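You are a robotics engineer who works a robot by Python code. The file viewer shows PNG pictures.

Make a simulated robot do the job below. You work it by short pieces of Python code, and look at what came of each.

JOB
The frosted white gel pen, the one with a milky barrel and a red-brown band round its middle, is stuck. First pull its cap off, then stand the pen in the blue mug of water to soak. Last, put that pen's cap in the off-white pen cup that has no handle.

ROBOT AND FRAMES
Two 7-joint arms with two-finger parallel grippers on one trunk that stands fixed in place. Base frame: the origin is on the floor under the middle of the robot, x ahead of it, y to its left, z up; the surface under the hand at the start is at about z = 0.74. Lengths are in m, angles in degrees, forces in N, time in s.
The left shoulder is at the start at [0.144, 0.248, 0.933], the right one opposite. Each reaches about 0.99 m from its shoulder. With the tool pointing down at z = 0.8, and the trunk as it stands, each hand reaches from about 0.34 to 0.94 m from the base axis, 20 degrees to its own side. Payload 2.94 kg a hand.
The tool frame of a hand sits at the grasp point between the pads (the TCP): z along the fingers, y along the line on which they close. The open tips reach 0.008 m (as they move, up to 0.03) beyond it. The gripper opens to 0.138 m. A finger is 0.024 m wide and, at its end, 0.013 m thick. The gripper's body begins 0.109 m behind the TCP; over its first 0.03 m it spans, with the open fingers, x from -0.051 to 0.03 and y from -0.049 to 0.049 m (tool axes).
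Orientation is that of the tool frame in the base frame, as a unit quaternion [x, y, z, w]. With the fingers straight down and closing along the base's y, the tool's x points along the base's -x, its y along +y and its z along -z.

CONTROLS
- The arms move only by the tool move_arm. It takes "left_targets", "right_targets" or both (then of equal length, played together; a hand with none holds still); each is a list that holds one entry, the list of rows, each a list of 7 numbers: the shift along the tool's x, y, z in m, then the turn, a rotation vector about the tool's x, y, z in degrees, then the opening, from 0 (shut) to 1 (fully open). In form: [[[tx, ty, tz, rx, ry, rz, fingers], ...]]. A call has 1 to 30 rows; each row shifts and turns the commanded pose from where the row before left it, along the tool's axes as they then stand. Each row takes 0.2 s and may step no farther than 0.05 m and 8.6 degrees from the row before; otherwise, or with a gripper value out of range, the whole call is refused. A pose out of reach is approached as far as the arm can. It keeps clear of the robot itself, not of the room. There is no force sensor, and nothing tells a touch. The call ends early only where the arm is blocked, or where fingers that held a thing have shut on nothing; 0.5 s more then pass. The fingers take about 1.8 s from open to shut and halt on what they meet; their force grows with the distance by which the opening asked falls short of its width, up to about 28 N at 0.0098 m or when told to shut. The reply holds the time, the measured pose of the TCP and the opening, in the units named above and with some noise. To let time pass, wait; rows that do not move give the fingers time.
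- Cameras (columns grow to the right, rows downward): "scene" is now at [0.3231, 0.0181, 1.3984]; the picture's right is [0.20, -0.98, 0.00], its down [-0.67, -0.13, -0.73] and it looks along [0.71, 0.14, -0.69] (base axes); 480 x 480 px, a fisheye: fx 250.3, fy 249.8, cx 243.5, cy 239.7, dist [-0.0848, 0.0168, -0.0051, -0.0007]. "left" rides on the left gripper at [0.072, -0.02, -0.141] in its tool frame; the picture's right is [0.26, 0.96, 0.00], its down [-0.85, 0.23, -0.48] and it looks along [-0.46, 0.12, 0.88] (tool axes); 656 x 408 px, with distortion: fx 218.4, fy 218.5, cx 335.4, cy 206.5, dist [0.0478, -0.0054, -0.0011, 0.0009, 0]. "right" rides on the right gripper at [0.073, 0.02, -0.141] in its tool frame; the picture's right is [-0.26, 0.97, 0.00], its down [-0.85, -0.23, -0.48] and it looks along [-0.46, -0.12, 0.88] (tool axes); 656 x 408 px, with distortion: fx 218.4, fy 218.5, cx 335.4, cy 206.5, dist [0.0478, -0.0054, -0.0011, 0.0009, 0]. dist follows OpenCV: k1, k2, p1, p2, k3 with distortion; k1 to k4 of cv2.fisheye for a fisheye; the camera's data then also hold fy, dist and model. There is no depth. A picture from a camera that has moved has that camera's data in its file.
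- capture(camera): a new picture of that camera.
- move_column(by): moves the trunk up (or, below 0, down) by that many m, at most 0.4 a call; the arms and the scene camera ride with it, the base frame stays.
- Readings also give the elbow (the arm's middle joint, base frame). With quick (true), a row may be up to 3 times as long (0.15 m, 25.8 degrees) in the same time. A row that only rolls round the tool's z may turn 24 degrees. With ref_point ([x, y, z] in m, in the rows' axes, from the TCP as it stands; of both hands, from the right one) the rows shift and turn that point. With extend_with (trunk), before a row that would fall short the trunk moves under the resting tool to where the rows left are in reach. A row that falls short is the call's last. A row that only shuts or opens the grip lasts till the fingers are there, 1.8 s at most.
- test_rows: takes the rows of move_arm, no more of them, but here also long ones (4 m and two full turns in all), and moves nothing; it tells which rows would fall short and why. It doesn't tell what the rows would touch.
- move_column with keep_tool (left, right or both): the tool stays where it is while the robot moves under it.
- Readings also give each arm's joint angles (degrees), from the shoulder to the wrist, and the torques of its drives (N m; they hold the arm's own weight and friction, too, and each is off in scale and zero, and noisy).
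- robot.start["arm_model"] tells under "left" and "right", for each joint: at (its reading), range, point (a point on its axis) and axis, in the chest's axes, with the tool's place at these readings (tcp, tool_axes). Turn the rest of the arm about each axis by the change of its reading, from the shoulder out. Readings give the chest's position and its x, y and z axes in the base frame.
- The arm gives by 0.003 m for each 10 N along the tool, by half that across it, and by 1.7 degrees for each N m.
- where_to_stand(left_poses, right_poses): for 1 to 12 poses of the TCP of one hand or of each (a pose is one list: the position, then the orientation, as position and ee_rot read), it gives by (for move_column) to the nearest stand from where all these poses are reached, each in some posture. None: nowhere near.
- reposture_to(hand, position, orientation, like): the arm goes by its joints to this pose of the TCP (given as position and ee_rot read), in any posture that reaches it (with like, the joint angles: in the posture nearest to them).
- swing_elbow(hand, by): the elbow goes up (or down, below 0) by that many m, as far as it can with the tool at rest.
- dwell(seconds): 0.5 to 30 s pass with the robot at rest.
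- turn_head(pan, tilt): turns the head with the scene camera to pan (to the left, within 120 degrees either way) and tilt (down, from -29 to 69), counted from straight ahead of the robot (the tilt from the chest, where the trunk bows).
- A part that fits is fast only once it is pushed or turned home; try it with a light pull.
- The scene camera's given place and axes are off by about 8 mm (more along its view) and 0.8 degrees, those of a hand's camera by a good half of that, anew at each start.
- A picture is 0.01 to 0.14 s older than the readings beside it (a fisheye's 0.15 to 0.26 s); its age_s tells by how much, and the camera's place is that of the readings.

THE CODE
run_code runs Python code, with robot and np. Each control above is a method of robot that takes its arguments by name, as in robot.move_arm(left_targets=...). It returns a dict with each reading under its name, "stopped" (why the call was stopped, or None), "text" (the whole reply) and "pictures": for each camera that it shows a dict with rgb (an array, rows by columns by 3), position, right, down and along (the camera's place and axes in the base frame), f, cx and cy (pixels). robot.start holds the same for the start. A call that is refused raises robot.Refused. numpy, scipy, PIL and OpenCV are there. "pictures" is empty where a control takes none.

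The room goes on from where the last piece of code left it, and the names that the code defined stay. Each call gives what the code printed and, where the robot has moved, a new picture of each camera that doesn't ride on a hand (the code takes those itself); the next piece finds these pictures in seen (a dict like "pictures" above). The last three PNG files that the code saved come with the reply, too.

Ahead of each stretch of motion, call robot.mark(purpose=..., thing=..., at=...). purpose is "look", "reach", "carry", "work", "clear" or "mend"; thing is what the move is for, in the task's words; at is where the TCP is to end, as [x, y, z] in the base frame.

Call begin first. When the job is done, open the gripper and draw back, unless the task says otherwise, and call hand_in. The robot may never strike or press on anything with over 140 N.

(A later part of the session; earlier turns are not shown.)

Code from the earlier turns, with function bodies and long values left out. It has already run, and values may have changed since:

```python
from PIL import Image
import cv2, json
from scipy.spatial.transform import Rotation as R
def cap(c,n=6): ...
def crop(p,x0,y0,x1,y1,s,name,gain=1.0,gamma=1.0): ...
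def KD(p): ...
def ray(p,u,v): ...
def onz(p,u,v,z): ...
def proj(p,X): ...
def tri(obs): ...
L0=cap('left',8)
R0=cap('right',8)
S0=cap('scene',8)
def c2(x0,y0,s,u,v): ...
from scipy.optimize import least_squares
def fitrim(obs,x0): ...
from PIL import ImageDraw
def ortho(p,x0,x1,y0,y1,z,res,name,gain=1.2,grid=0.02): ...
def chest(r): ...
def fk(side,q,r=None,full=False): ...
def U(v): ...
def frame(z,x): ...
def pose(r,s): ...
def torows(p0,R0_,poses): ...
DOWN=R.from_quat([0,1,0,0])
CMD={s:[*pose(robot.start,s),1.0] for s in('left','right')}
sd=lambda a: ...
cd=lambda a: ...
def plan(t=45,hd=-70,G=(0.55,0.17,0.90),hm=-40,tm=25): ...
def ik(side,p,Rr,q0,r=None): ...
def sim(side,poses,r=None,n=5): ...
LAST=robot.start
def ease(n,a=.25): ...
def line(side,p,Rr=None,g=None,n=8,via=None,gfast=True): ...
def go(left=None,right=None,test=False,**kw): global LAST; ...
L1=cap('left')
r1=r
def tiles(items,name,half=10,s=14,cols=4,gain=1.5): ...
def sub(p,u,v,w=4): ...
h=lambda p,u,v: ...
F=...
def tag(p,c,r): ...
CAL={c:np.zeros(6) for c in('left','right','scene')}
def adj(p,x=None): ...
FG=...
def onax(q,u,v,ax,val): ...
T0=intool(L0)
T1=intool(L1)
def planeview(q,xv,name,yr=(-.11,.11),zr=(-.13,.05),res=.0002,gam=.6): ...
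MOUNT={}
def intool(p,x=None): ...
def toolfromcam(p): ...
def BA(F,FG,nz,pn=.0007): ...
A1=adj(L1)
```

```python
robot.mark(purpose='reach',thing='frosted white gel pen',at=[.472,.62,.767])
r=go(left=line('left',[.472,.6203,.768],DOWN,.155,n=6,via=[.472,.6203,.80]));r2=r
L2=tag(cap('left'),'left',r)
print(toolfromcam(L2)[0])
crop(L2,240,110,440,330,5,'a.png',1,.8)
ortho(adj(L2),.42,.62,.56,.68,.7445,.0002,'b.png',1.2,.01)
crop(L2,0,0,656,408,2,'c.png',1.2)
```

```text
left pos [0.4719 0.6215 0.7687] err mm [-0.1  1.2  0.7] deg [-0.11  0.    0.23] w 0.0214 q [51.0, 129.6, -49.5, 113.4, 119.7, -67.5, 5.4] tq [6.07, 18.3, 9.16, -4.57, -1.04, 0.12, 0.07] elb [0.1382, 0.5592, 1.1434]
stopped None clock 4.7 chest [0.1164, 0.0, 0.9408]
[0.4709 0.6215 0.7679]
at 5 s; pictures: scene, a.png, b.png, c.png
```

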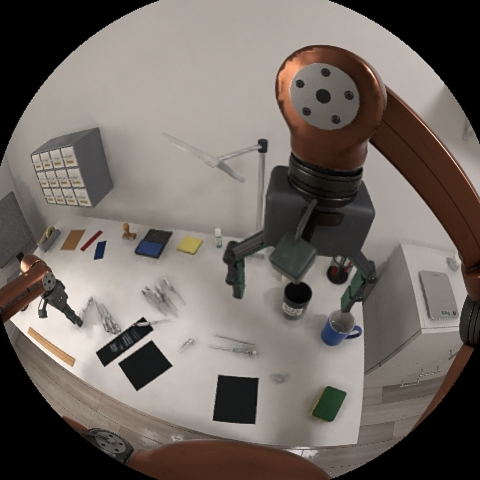

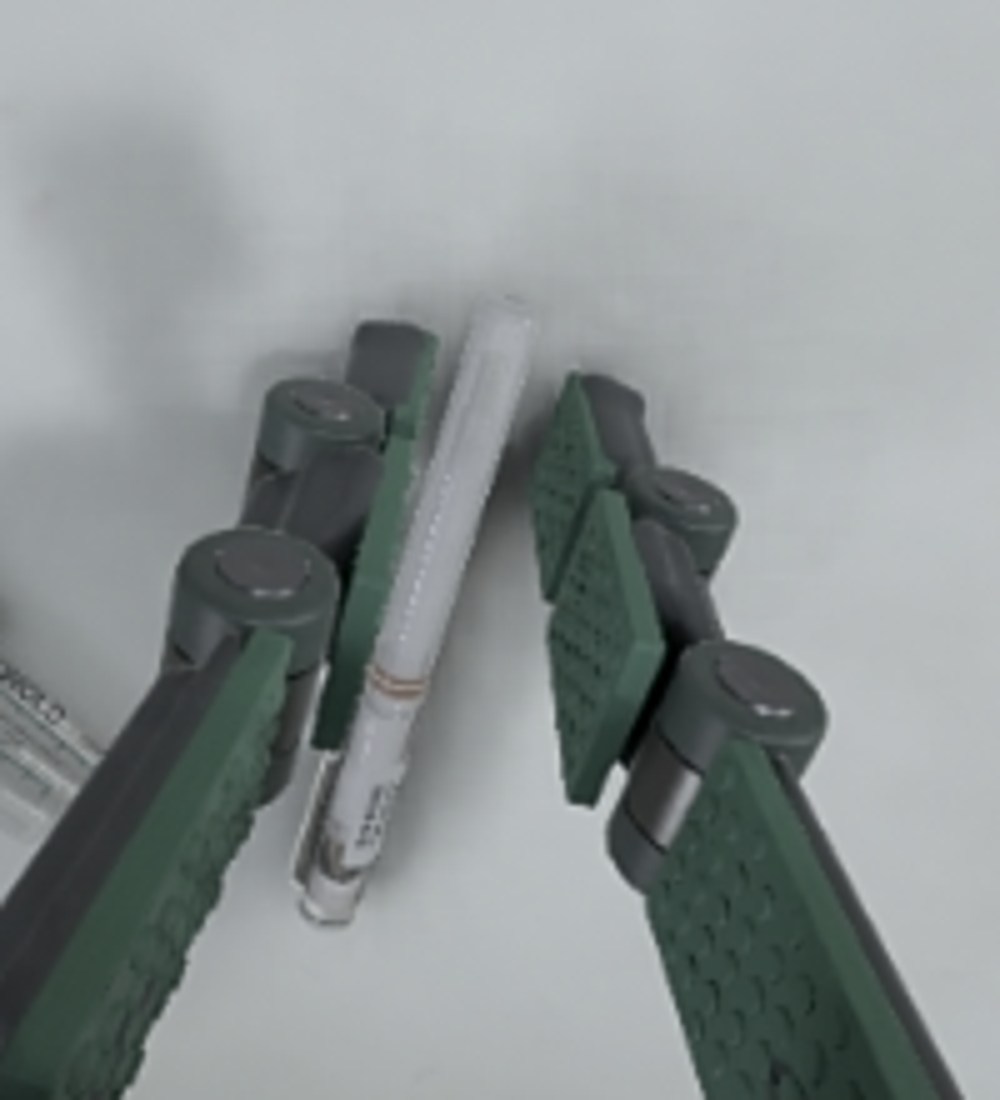

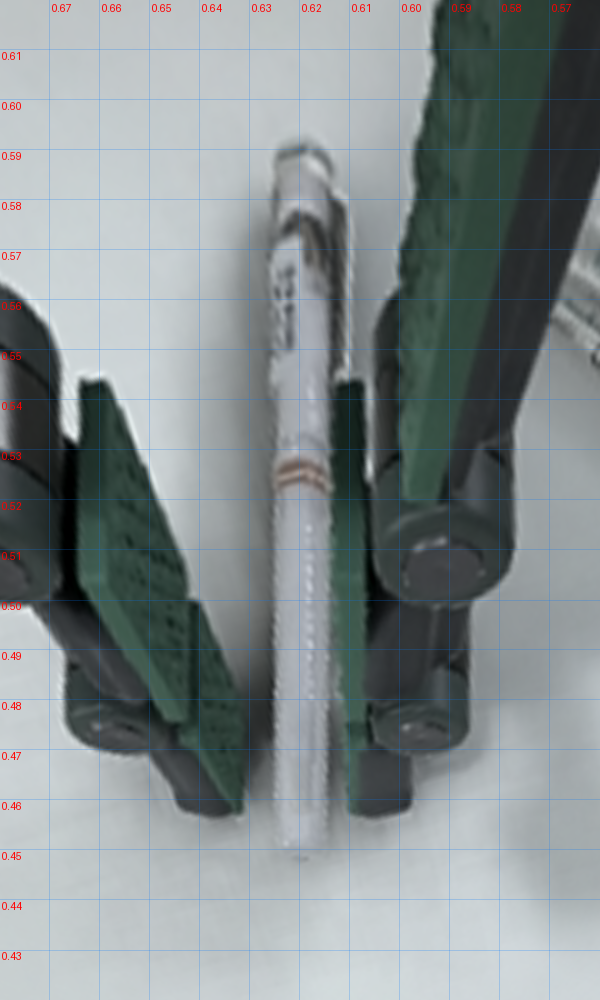

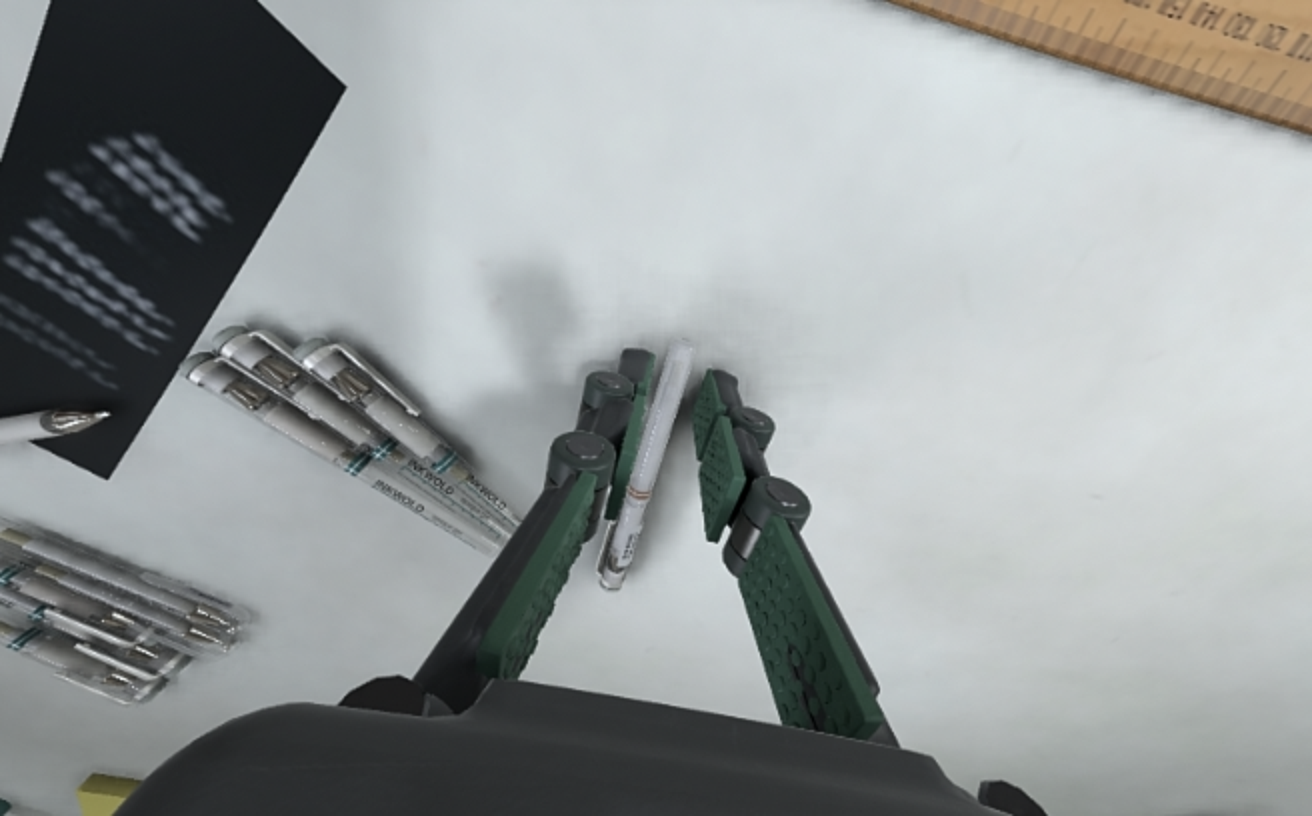

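```python
F['sb'].append(h(L2,108,479));F['sc'].append(h(L2,346,87))
FG+= [(L2,*c2(240,110,5,440,336),1,-1,2),(L2,*c2(240,110,5,571,370),1,1,2),(L2,*c2(240,110,5,528,488),-1,1,2)]
s=BA(F,FG,3)
```

```text
left [ 0.7 -3.4  3.5] [ 0.15 -0.36 -0.35] [0.3 0.4 0.6]
right [-2.2  0.9  0.8] [-0.21 -0.19 -0.11] [0.5 0.6 0.6]
scene [ 3.5  1.6 -1.7] [-0.88  0.21 -0.1 ] [3.3 3.3 2.5]
table,a,zt [0.7371 0.0118 0.0079 0.0288 0.0291] [0.0011 0.0001 0.0005 0.0009 0.0009] rms 0.5010093588392495 1.5316607165011846
[[-0.4  0.3 -0.2  0.1 -1.  -0.5]
 [ 0.6 -0.6  0.3  0.1  0.9  0.6]
 [ 0.2 -0.   0.2 -0.1 -0.   0.2]
 [ 0.   0.  -0.  -0.2  0.  -0. ]
 [-0.3  0.3 -0.3 -0.1 -0.2 -0.2]]
at 5 s; pictures: none, as the robot has not moved
```

```python
p=CMD['left'][0]+[0,-.0007,-.0015]
r=go(left=[(p,DOWN,0.0),(p,DOWN,0.0),(p,DOWN,0.0)])
L3=tag(cap('left'),'left',r)
print(toolfromcam(L3)[0])
crop(L3,240,110,440,330,5,'a.png',1,.8)
ortho(adj(L3),.42,.62,.56,.68,.7435,.0002,'b.png',1.2,.01)
```

```text
left pos [0.4713 0.6206 0.7675] err mm [-0.7  1.   1. ] deg [-0.11  0.    0.23] w 0.0105 q [50.9, 129.6, -49.6, 113.6, 119.5, -67.2, 5.6] tq [5.75, 16.92, 8.34, -4.31, -0.89, -0.02, 0.04] elb [0.1364, 0.5577, 1.1425]
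stopped None clock 5.4 chest [0.1162, -0.0002, 0.9409]
[0.4706 0.6205 0.7678]
at 5 s; pictures: scene, a.png, b.png
```

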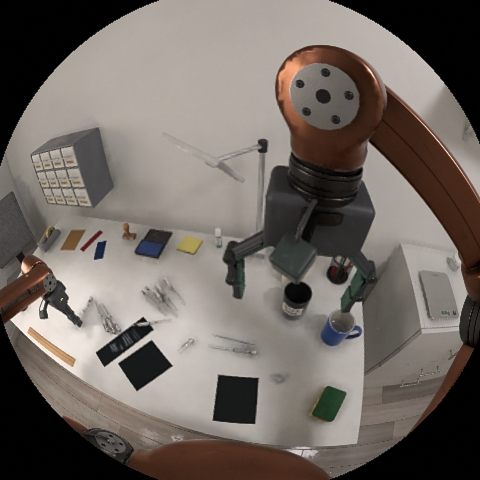

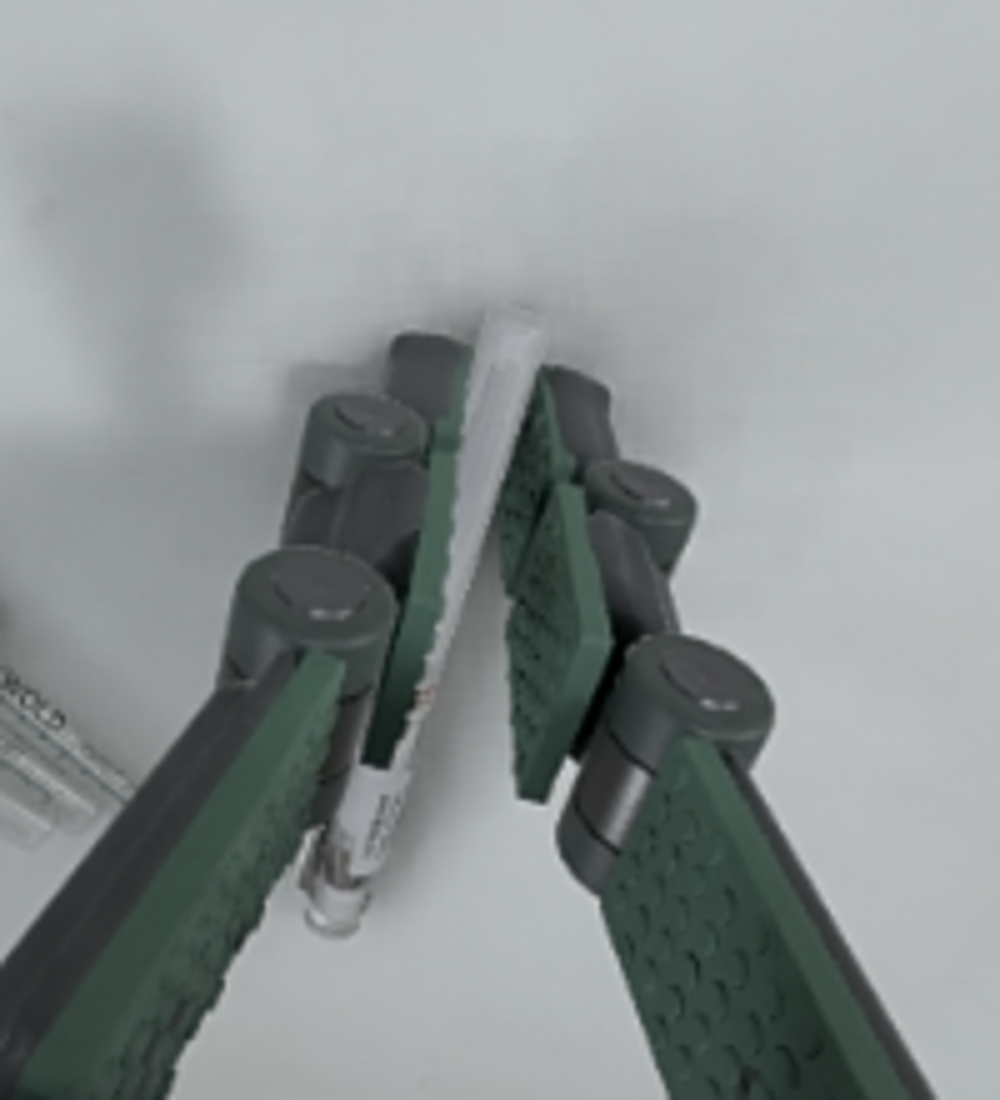

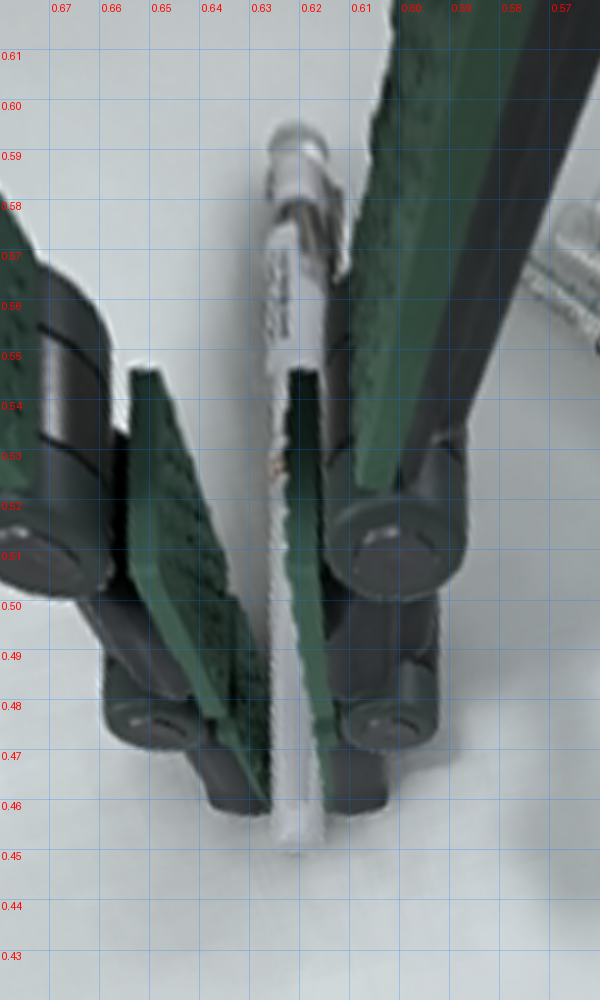

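```python
from scipy.special import comb
def bez(ctrl,s):
    c=np.array(ctrl,float);k=len(c)-1;t=np.linspace(0,1,400)[:,None]
    B=sum(comb(k,i)*t**i*(1-t)**(k-i)*c[i] for i in range(k+1))
    L=np.r_[0,np.cumsum(np.linalg.norm(np.diff(B,axis=0),axis=1))];L/=max(L[-1],1e-9)
    return np.array([np.interp(s,L,B[:,j]) for j in range(3)]).T
def path(side,ctrl,Rr=None,g=None,n=16,r0=0.,r1=1.,rf=None):
    p0,Ra,g0=CMD[side];Rr=Ra if Rr is None else Rr;g=g0 if g is None else g
    s=ease(n);Pp=bez([p0]+list(ctrl),s);sr=np.clip((s-r0)/(r1-r0),0,1)
    rf=rf or (lambda u:Ra*R.from_rotvec((Ra.inv()*Rr).as_rotvec()*u))
    return [(Pp[i],rf(sr[i]),g) for i in range(n)]
Z=np.array([0,0,1.]);t=45;hd=-82
hh=np.array([cd(hd),sd(hd),0]);a=hh*cd(t)+Z*sd(t);RL=frame(hh*sd(t)-Z*cd(t),-a);RR=frame(-a,-RL.apply([0,1,0]))
G=np.array([.55,.15,.87]);pl=G-RL.apply([0,0,.0225]);pr=G+a*(.119+.055)
p0=CMD['left'][0]
lp=path('left',[p0+Z*.16,p0+[.02,-.08,.13],pl],RL,n=20,r0=.08)
rp=path('right',[pr+a*.07,pr],RR,.25,n=20)
go(lp,rp,test=True)
print(np.array([x[0] for x in lp])[:8],pr)
sim('left',lp[3::4],LAST,2);sim('right',rp[3::4],LAST,2)
```

```text
left 20 max step 0.0363 6.64
right 20 max step 0.0103 3.04
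every row is in reach
[[0.472  0.6196 0.7701]
 [0.4721 0.6194 0.781 ]
 [0.4723 0.6182 0.7991]
 [0.4733 0.6141 0.8241]
 [0.476  0.6015 0.8539]
 [0.4812 0.5748 0.8773]
 [0.4875 0.5411 0.8886]
 [0.4938 0.5057 0.8934]] [0.5671 0.0282 0.993 ]
left [ 54. 132. -46. 111. 124. -74.   2.] 0.0 elb [0.12 0.55 1.15] wr [0.47 0.62 1.08]
left [ 67. 133. -42. 117. 136. -76. -12.] 0.0 elb [0.1  0.55 1.15] wr [0.45 0.56 1.14]
left [ 73. 126. -38. 127. 141. -67. -21.] 0.0 elb [0.12 0.57 1.12] wr [0.47 0.47 1.12]
left [ 75. 110. -33. 132. 138. -58. -26.] 0.0 elb [0.21 0.59 1.07] wr [0.5  0.39 1.08]
left [ 74.  99. -31. 132. 133. -57. -27.] 0.0 elb [0.27 0.59 1.03] wr [0.52 0.35 1.07]
right [ 142.   51.  -72.   77.  -54.  111. -113.] 0.0 elb [ 0.44 -0.33  1.19] wr [ 0.52 -0.04  1.36]
right [ 133.   56.  -66.   83.  -54.  101. -115.] 0.0 elb [ 0.46 -0.38  1.15] wr [ 0.55 -0.09  1.32]
right [ 122.   60.  -60.   88.  -54.   90. -119.] 0.0 elb [ 0.47 -0.41  1.1 ] wr [ 0.57 -0.13  1.26]
right [ 110.   61.  -55.   94.  -54.   78. -123.] 0.0 elb [ 0.47 -0.43  1.04] wr [ 0.59 -0.15  1.2 ]
right [ 105.   60.  -52.   96.  -54.   74. -124.] 0.0 elb [ 0.48 -0.44  1.02] wr [ 0.59 -0.15  1.17]
at 5 s; pictures: scene
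```

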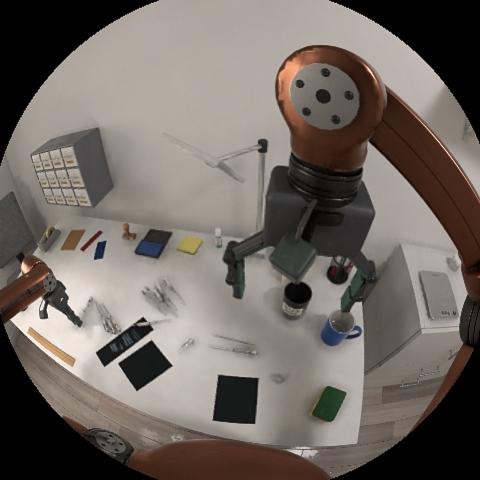

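```python
robot.mark(purpose='carry',thing='frosted white gel pen',at=[float(x) for x in pl])
r=go(lp,rp)
L4=tag(cap('left'),'left',r);R4=tag(cap('right'),'right',r);S4=tag(cap('scene'),'scene',r)
crop(L4,200,110,480,350,4.5,'a.png',1,.8)
crop(R4,0,0,656,408,2,'b.png',1.1)
crop(S4,120,180,360,380,5,'c.png')
```

```text
left pos [0.5475 0.1663 0.8849] err mm [-0.3  0.5 -1. ] deg [0.05 0.12 0.12] w 0.0105 q [75.9, 99.4, -32.7, 132.7, 133.2, -56.4, -27.6] tq [11.52, 9.69, 9.49, -3.66, -0.69, 1.02, 0.02] elb [0.266, 0.5946, 1.0309]
right pos [0.5668 0.0291 0.9943] err mm [-0.3  0.9  1.3] deg [-0.09 -0.08 -0.33] w 0.0345 q [112.4, 64.6, -64.1, 97.3, -46.8, 68.0, -128.6] tq [22.16, 6.4, 10.15, -4.04, 1.61, -1.12, 0.08] elb [0.4566, -0.4493, 1.0513]
stopped None clock 9.9 chest [0.1162, -0.0003, 0.9411]
at 10 s; pictures: scene, a.png, b.png, c.png
```

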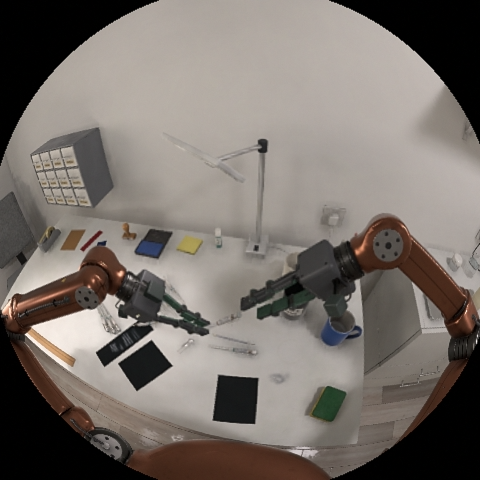

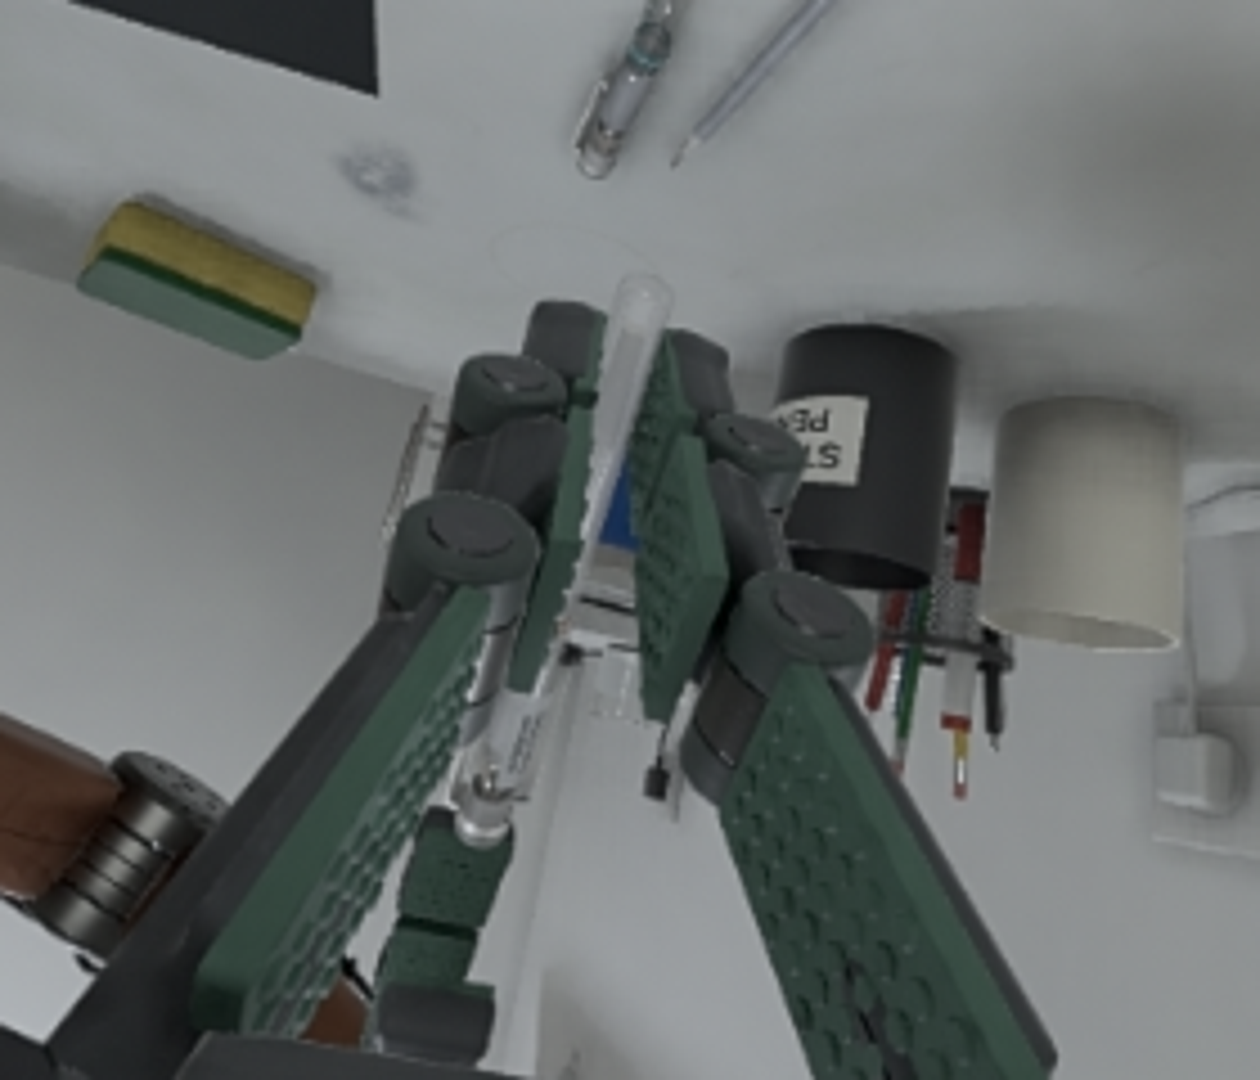

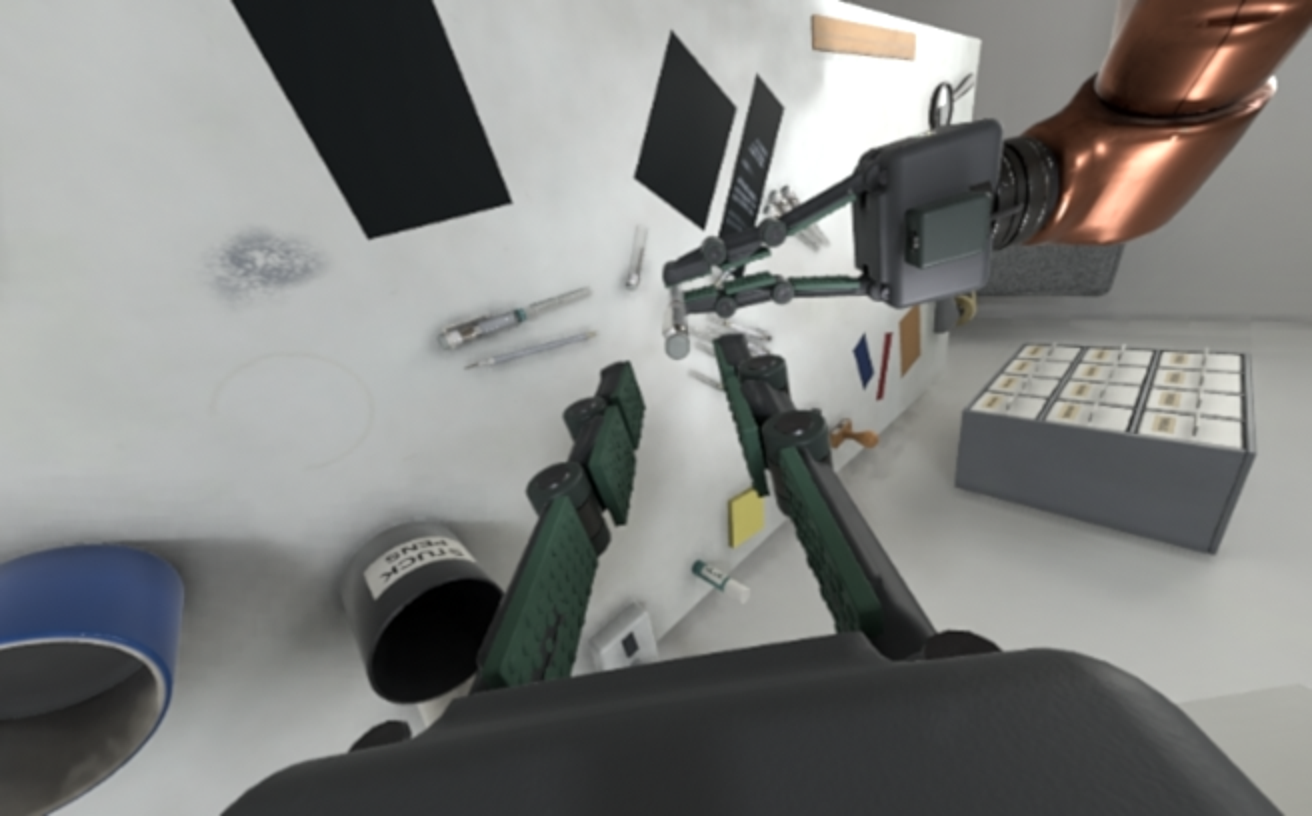

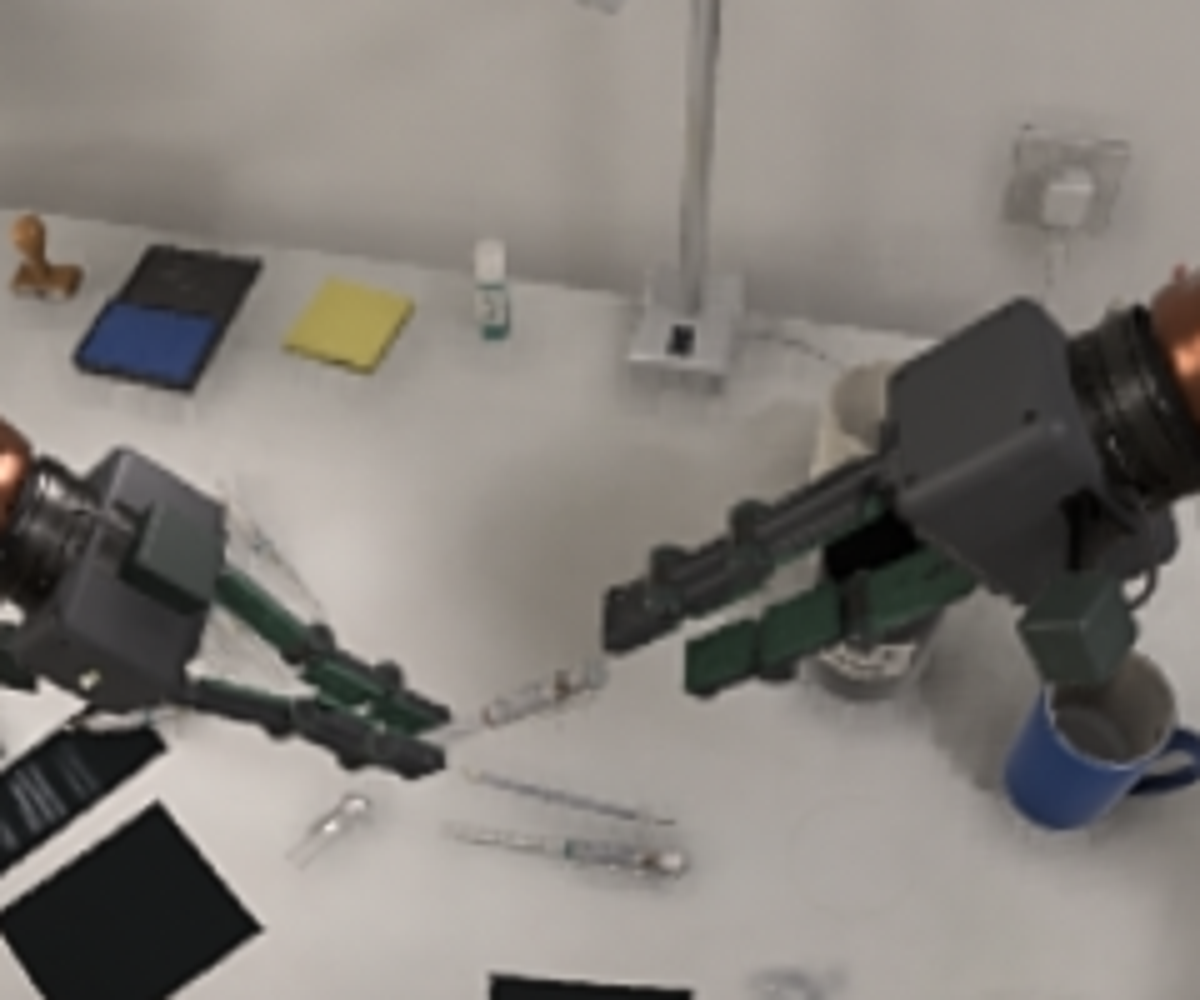

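```python
def overlay(p,x0,y0,x1,y1,s,name,Xs,gam=.85):
    crop(p,x0,y0,x1,y1,s,name,1,gam);im=Image.open(name);d=ImageDraw.Draw(im)
    for u,v in proj(adj(p),Xs):
        c=((u+.5-x0)*s,(v+.5-y0)*s);d.ellipse([c[0]-2.5,c[1]-2.5,c[0]+2.5,c[1]+2.5],fill='red')
    im.save(name)
tl,Rl=toolfromcam(L4);tr,Rr_=toolfromcam(R4);print(tl,tr)
ax=[tl+Rl.apply([x,0,.0225]) for x in(.021,0,-.052,-.116)]
overlay(R4,295,110,385,220,10,'a.png',ax);overlay(L4,270,150,380,320,6,'b.png',ax);overlay(S4,190,285,280,345,12,'c.png',ax)
print(Rr_.inv().apply(np.array(ax)-tr))
```

```text
[0.5463 0.1659 0.8847] [0.5667 0.028  0.9927]
[[ 0.0012  0.0004  0.1959]
 [ 0.0011  0.0004  0.1749]
 [ 0.0009  0.0002  0.1229]
 [ 0.0008 -0.0001  0.0589]]
at 10 s; pictures: a.png, b.png, c.png
```

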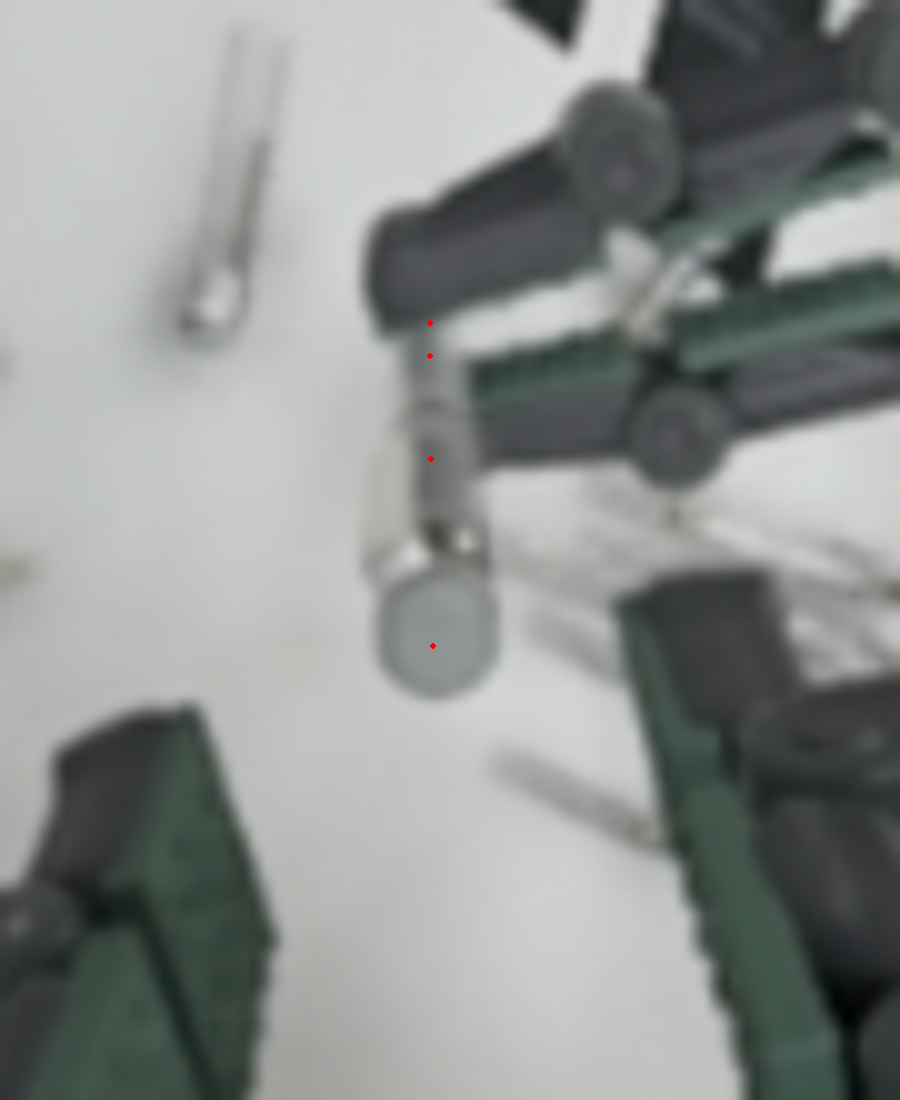

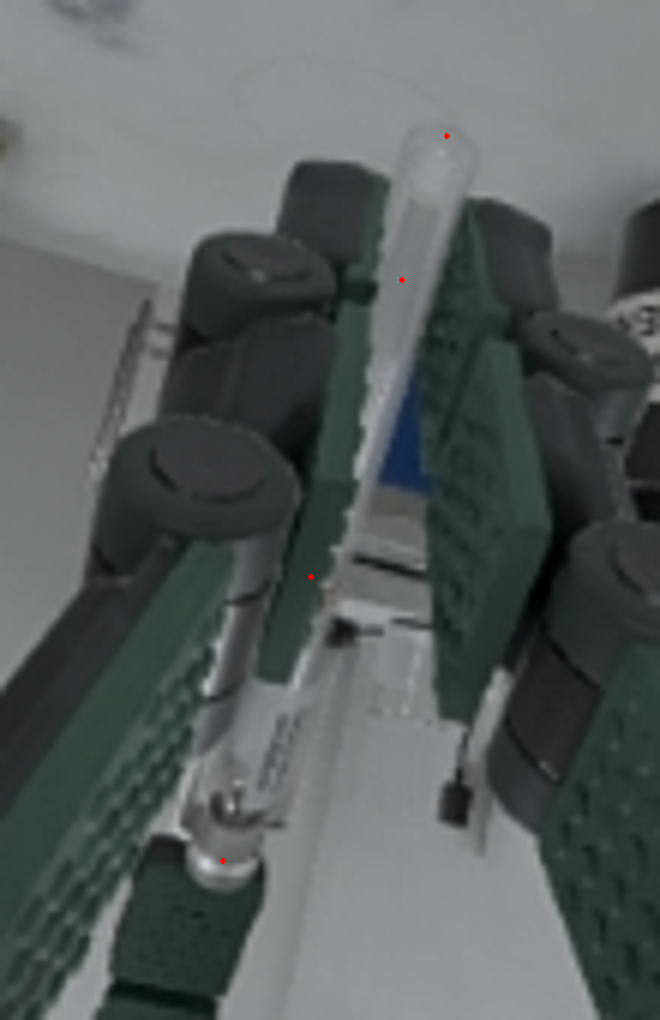

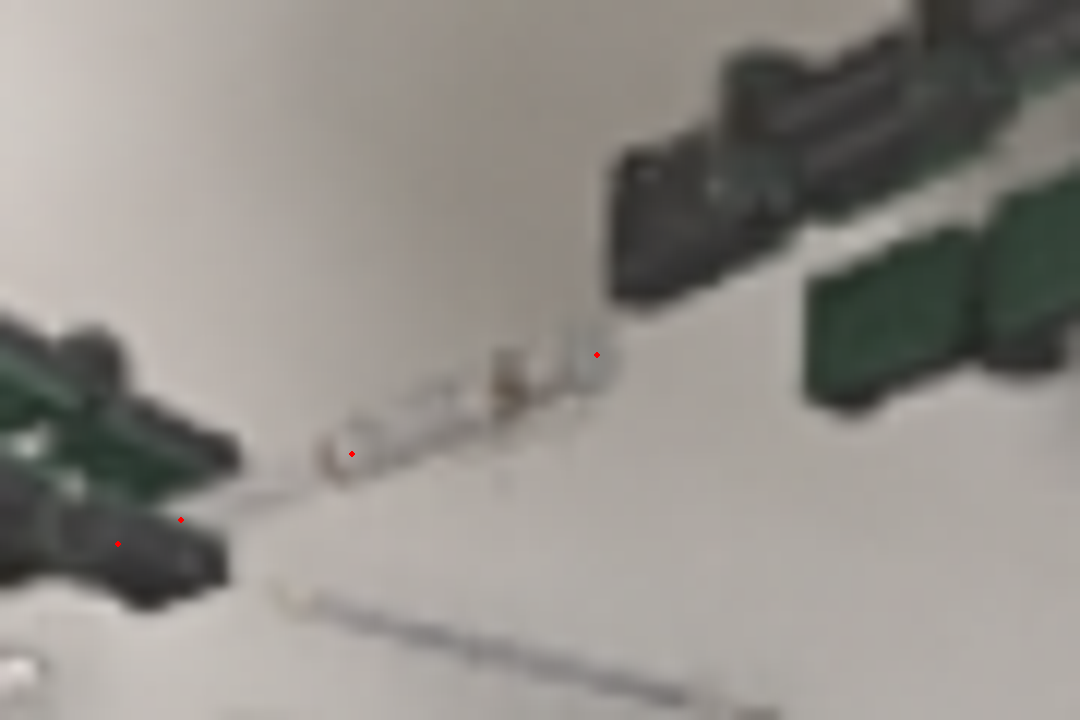

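```python
p=CMD['right'][0]+RR.apply([.0012,.0004,.060]);RR2=RR*R.from_rotvec([0,0,np.radians(-25)])
robot.mark(purpose='reach',thing="the pen's cap",at=[float(x) for x in p])
r=go(right=line('right',p,RR2,.18,n=6))
L5=tag(cap('left'),'left',r);R5=tag(cap('right'),'right',r);S5=tag(cap('scene'),'scene',r)
tr,Rr_=toolfromcam(R5);ax=[tr+Rr_.apply([0,0,z]) for z in(0,.027,.06,.115)]
overlay(R5,275,130,405,280,7,'a.png',ax);overlay(L5,270,150,380,350,5,'b.png',ax);overlay(S5,190,285,280,345,12,'c.png',ax)
tl,Rl=toolfromcam(L5);print(Rr_.inv().apply(np.array([tl+Rl.apply([x,0,.0222]) for x in(0,-.116)])-tr))
```

```text
right pos [0.5616 0.0707 0.9513] err mm [1.6 0.4 0.4] deg [ 0.25  0.29 -0.03] w 0.0243 q [107.7, 58.3, -61.3, 98.9, -54.3, 64.6, -148.7] tq [23.36, 6.31, 10.59, -2.89, 1.55, -1.19, 0.01] elb [0.4842, -0.4252, 1.0205]
stopped None clock 11.6 chest [0.1163, -0.0002, 0.9411]
[[ 0.0013 -0.0003  0.1166]
 [ 0.0012 -0.0002  0.0006]]
at 12 s; pictures: scene, a.png, b.png, c.png
```

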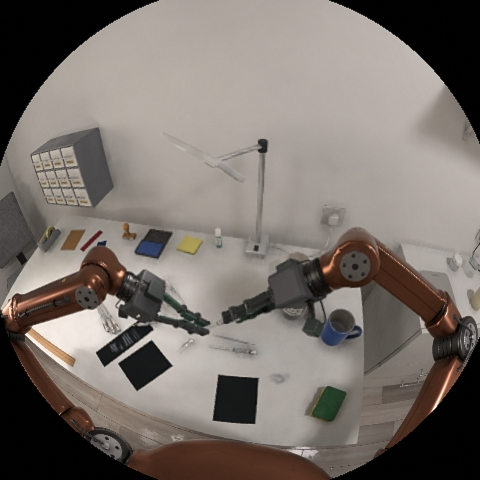

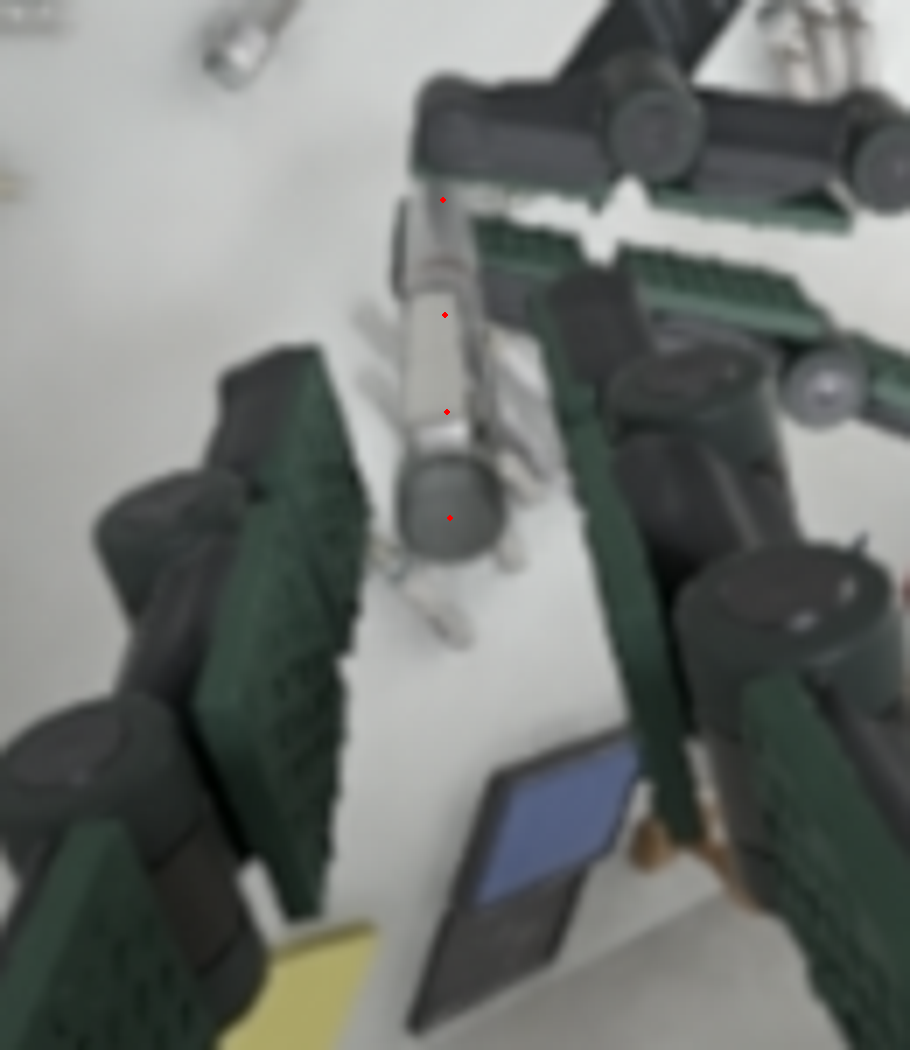

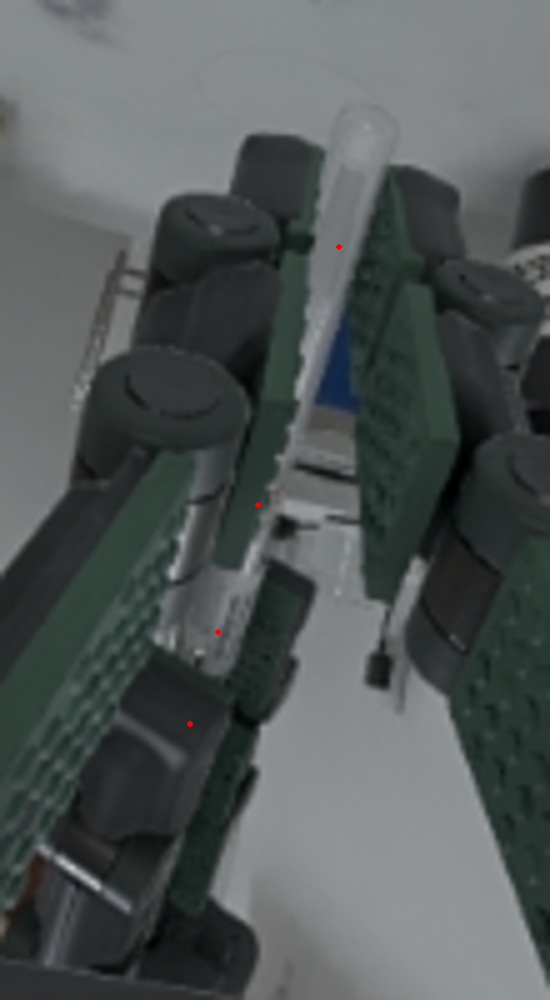

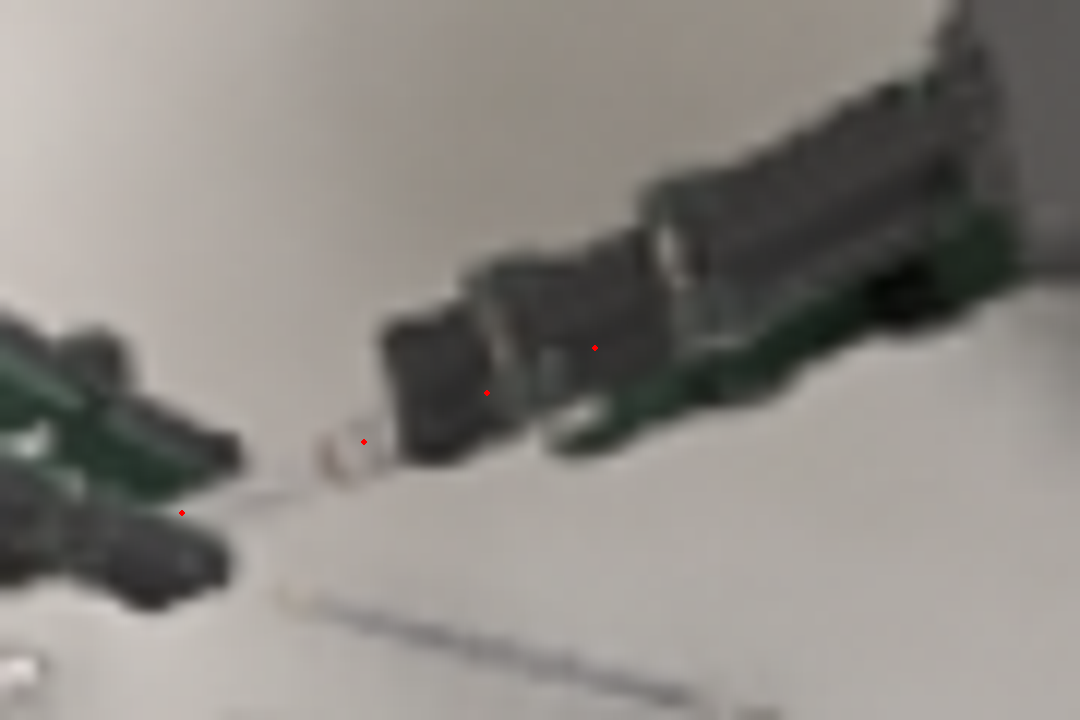

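```python
p=CMD['right'][0]
r=go(right=[(p,RR2,0.0),(p,RR2,0.0)])
assert .008<r['right_gripper_width']<.017
robot.mark(purpose='work',thing="the pen's cap",at=[float(x) for x in p+a*.08])
r=go(right=[(p+a*d,RR2,0.0) for d in(.002,.006,.011,.017,.023)])
L6=tag(cap('left'),'left',r);R6=tag(cap('right'),'right',r);S6=tag(cap('scene'),'scene',r)
tr,Rr_=toolfromcam(R6);ax=[tr+Rr_.apply([0,0,z]) for z in(0,.027,.06)]
overlay(R6,275,130,405,280,7,'a.png',ax);overlay(L6,270,150,380,350,5,'b.png',ax);overlay(S6,190,285,280,345,12,'c.png',ax)
```

```text
right pos [0.562  0.071  0.9508] err mm [ 2.   0.7 -0.1] deg [0.25 0.25 0.07] w 0.0125 q [107.6, 58.2, -61.3, 98.9, -54.3, 64.6, -148.7] tq [23.28, 7.46, 9.9, -3.66, 1.65, -0.92, 0.01] elb [0.484, -0.4228, 1.0206]
stopped None clock 12.5 chest [0.1163, -0.0002, 0.9411]
right pos [0.5627 0.0552 0.9691] err mm [0.4 1.  1.9] deg [ 0.18  0.16 -0.08] w 0.0127 q [108.9, 60.3, -61.2, 98.3, -51.9, 66.3, -150.1] tq [23.47, 7.0, 10.16, -3.95, 1.73, -0.92, -0.04] elb [0.4791, -0.4327, 1.0295]
stopped None clock 14.0 chest [0.1166, -0.0003, 0.9404]
at 14 s; pictures: scene, a.png, b.png, c.png
```

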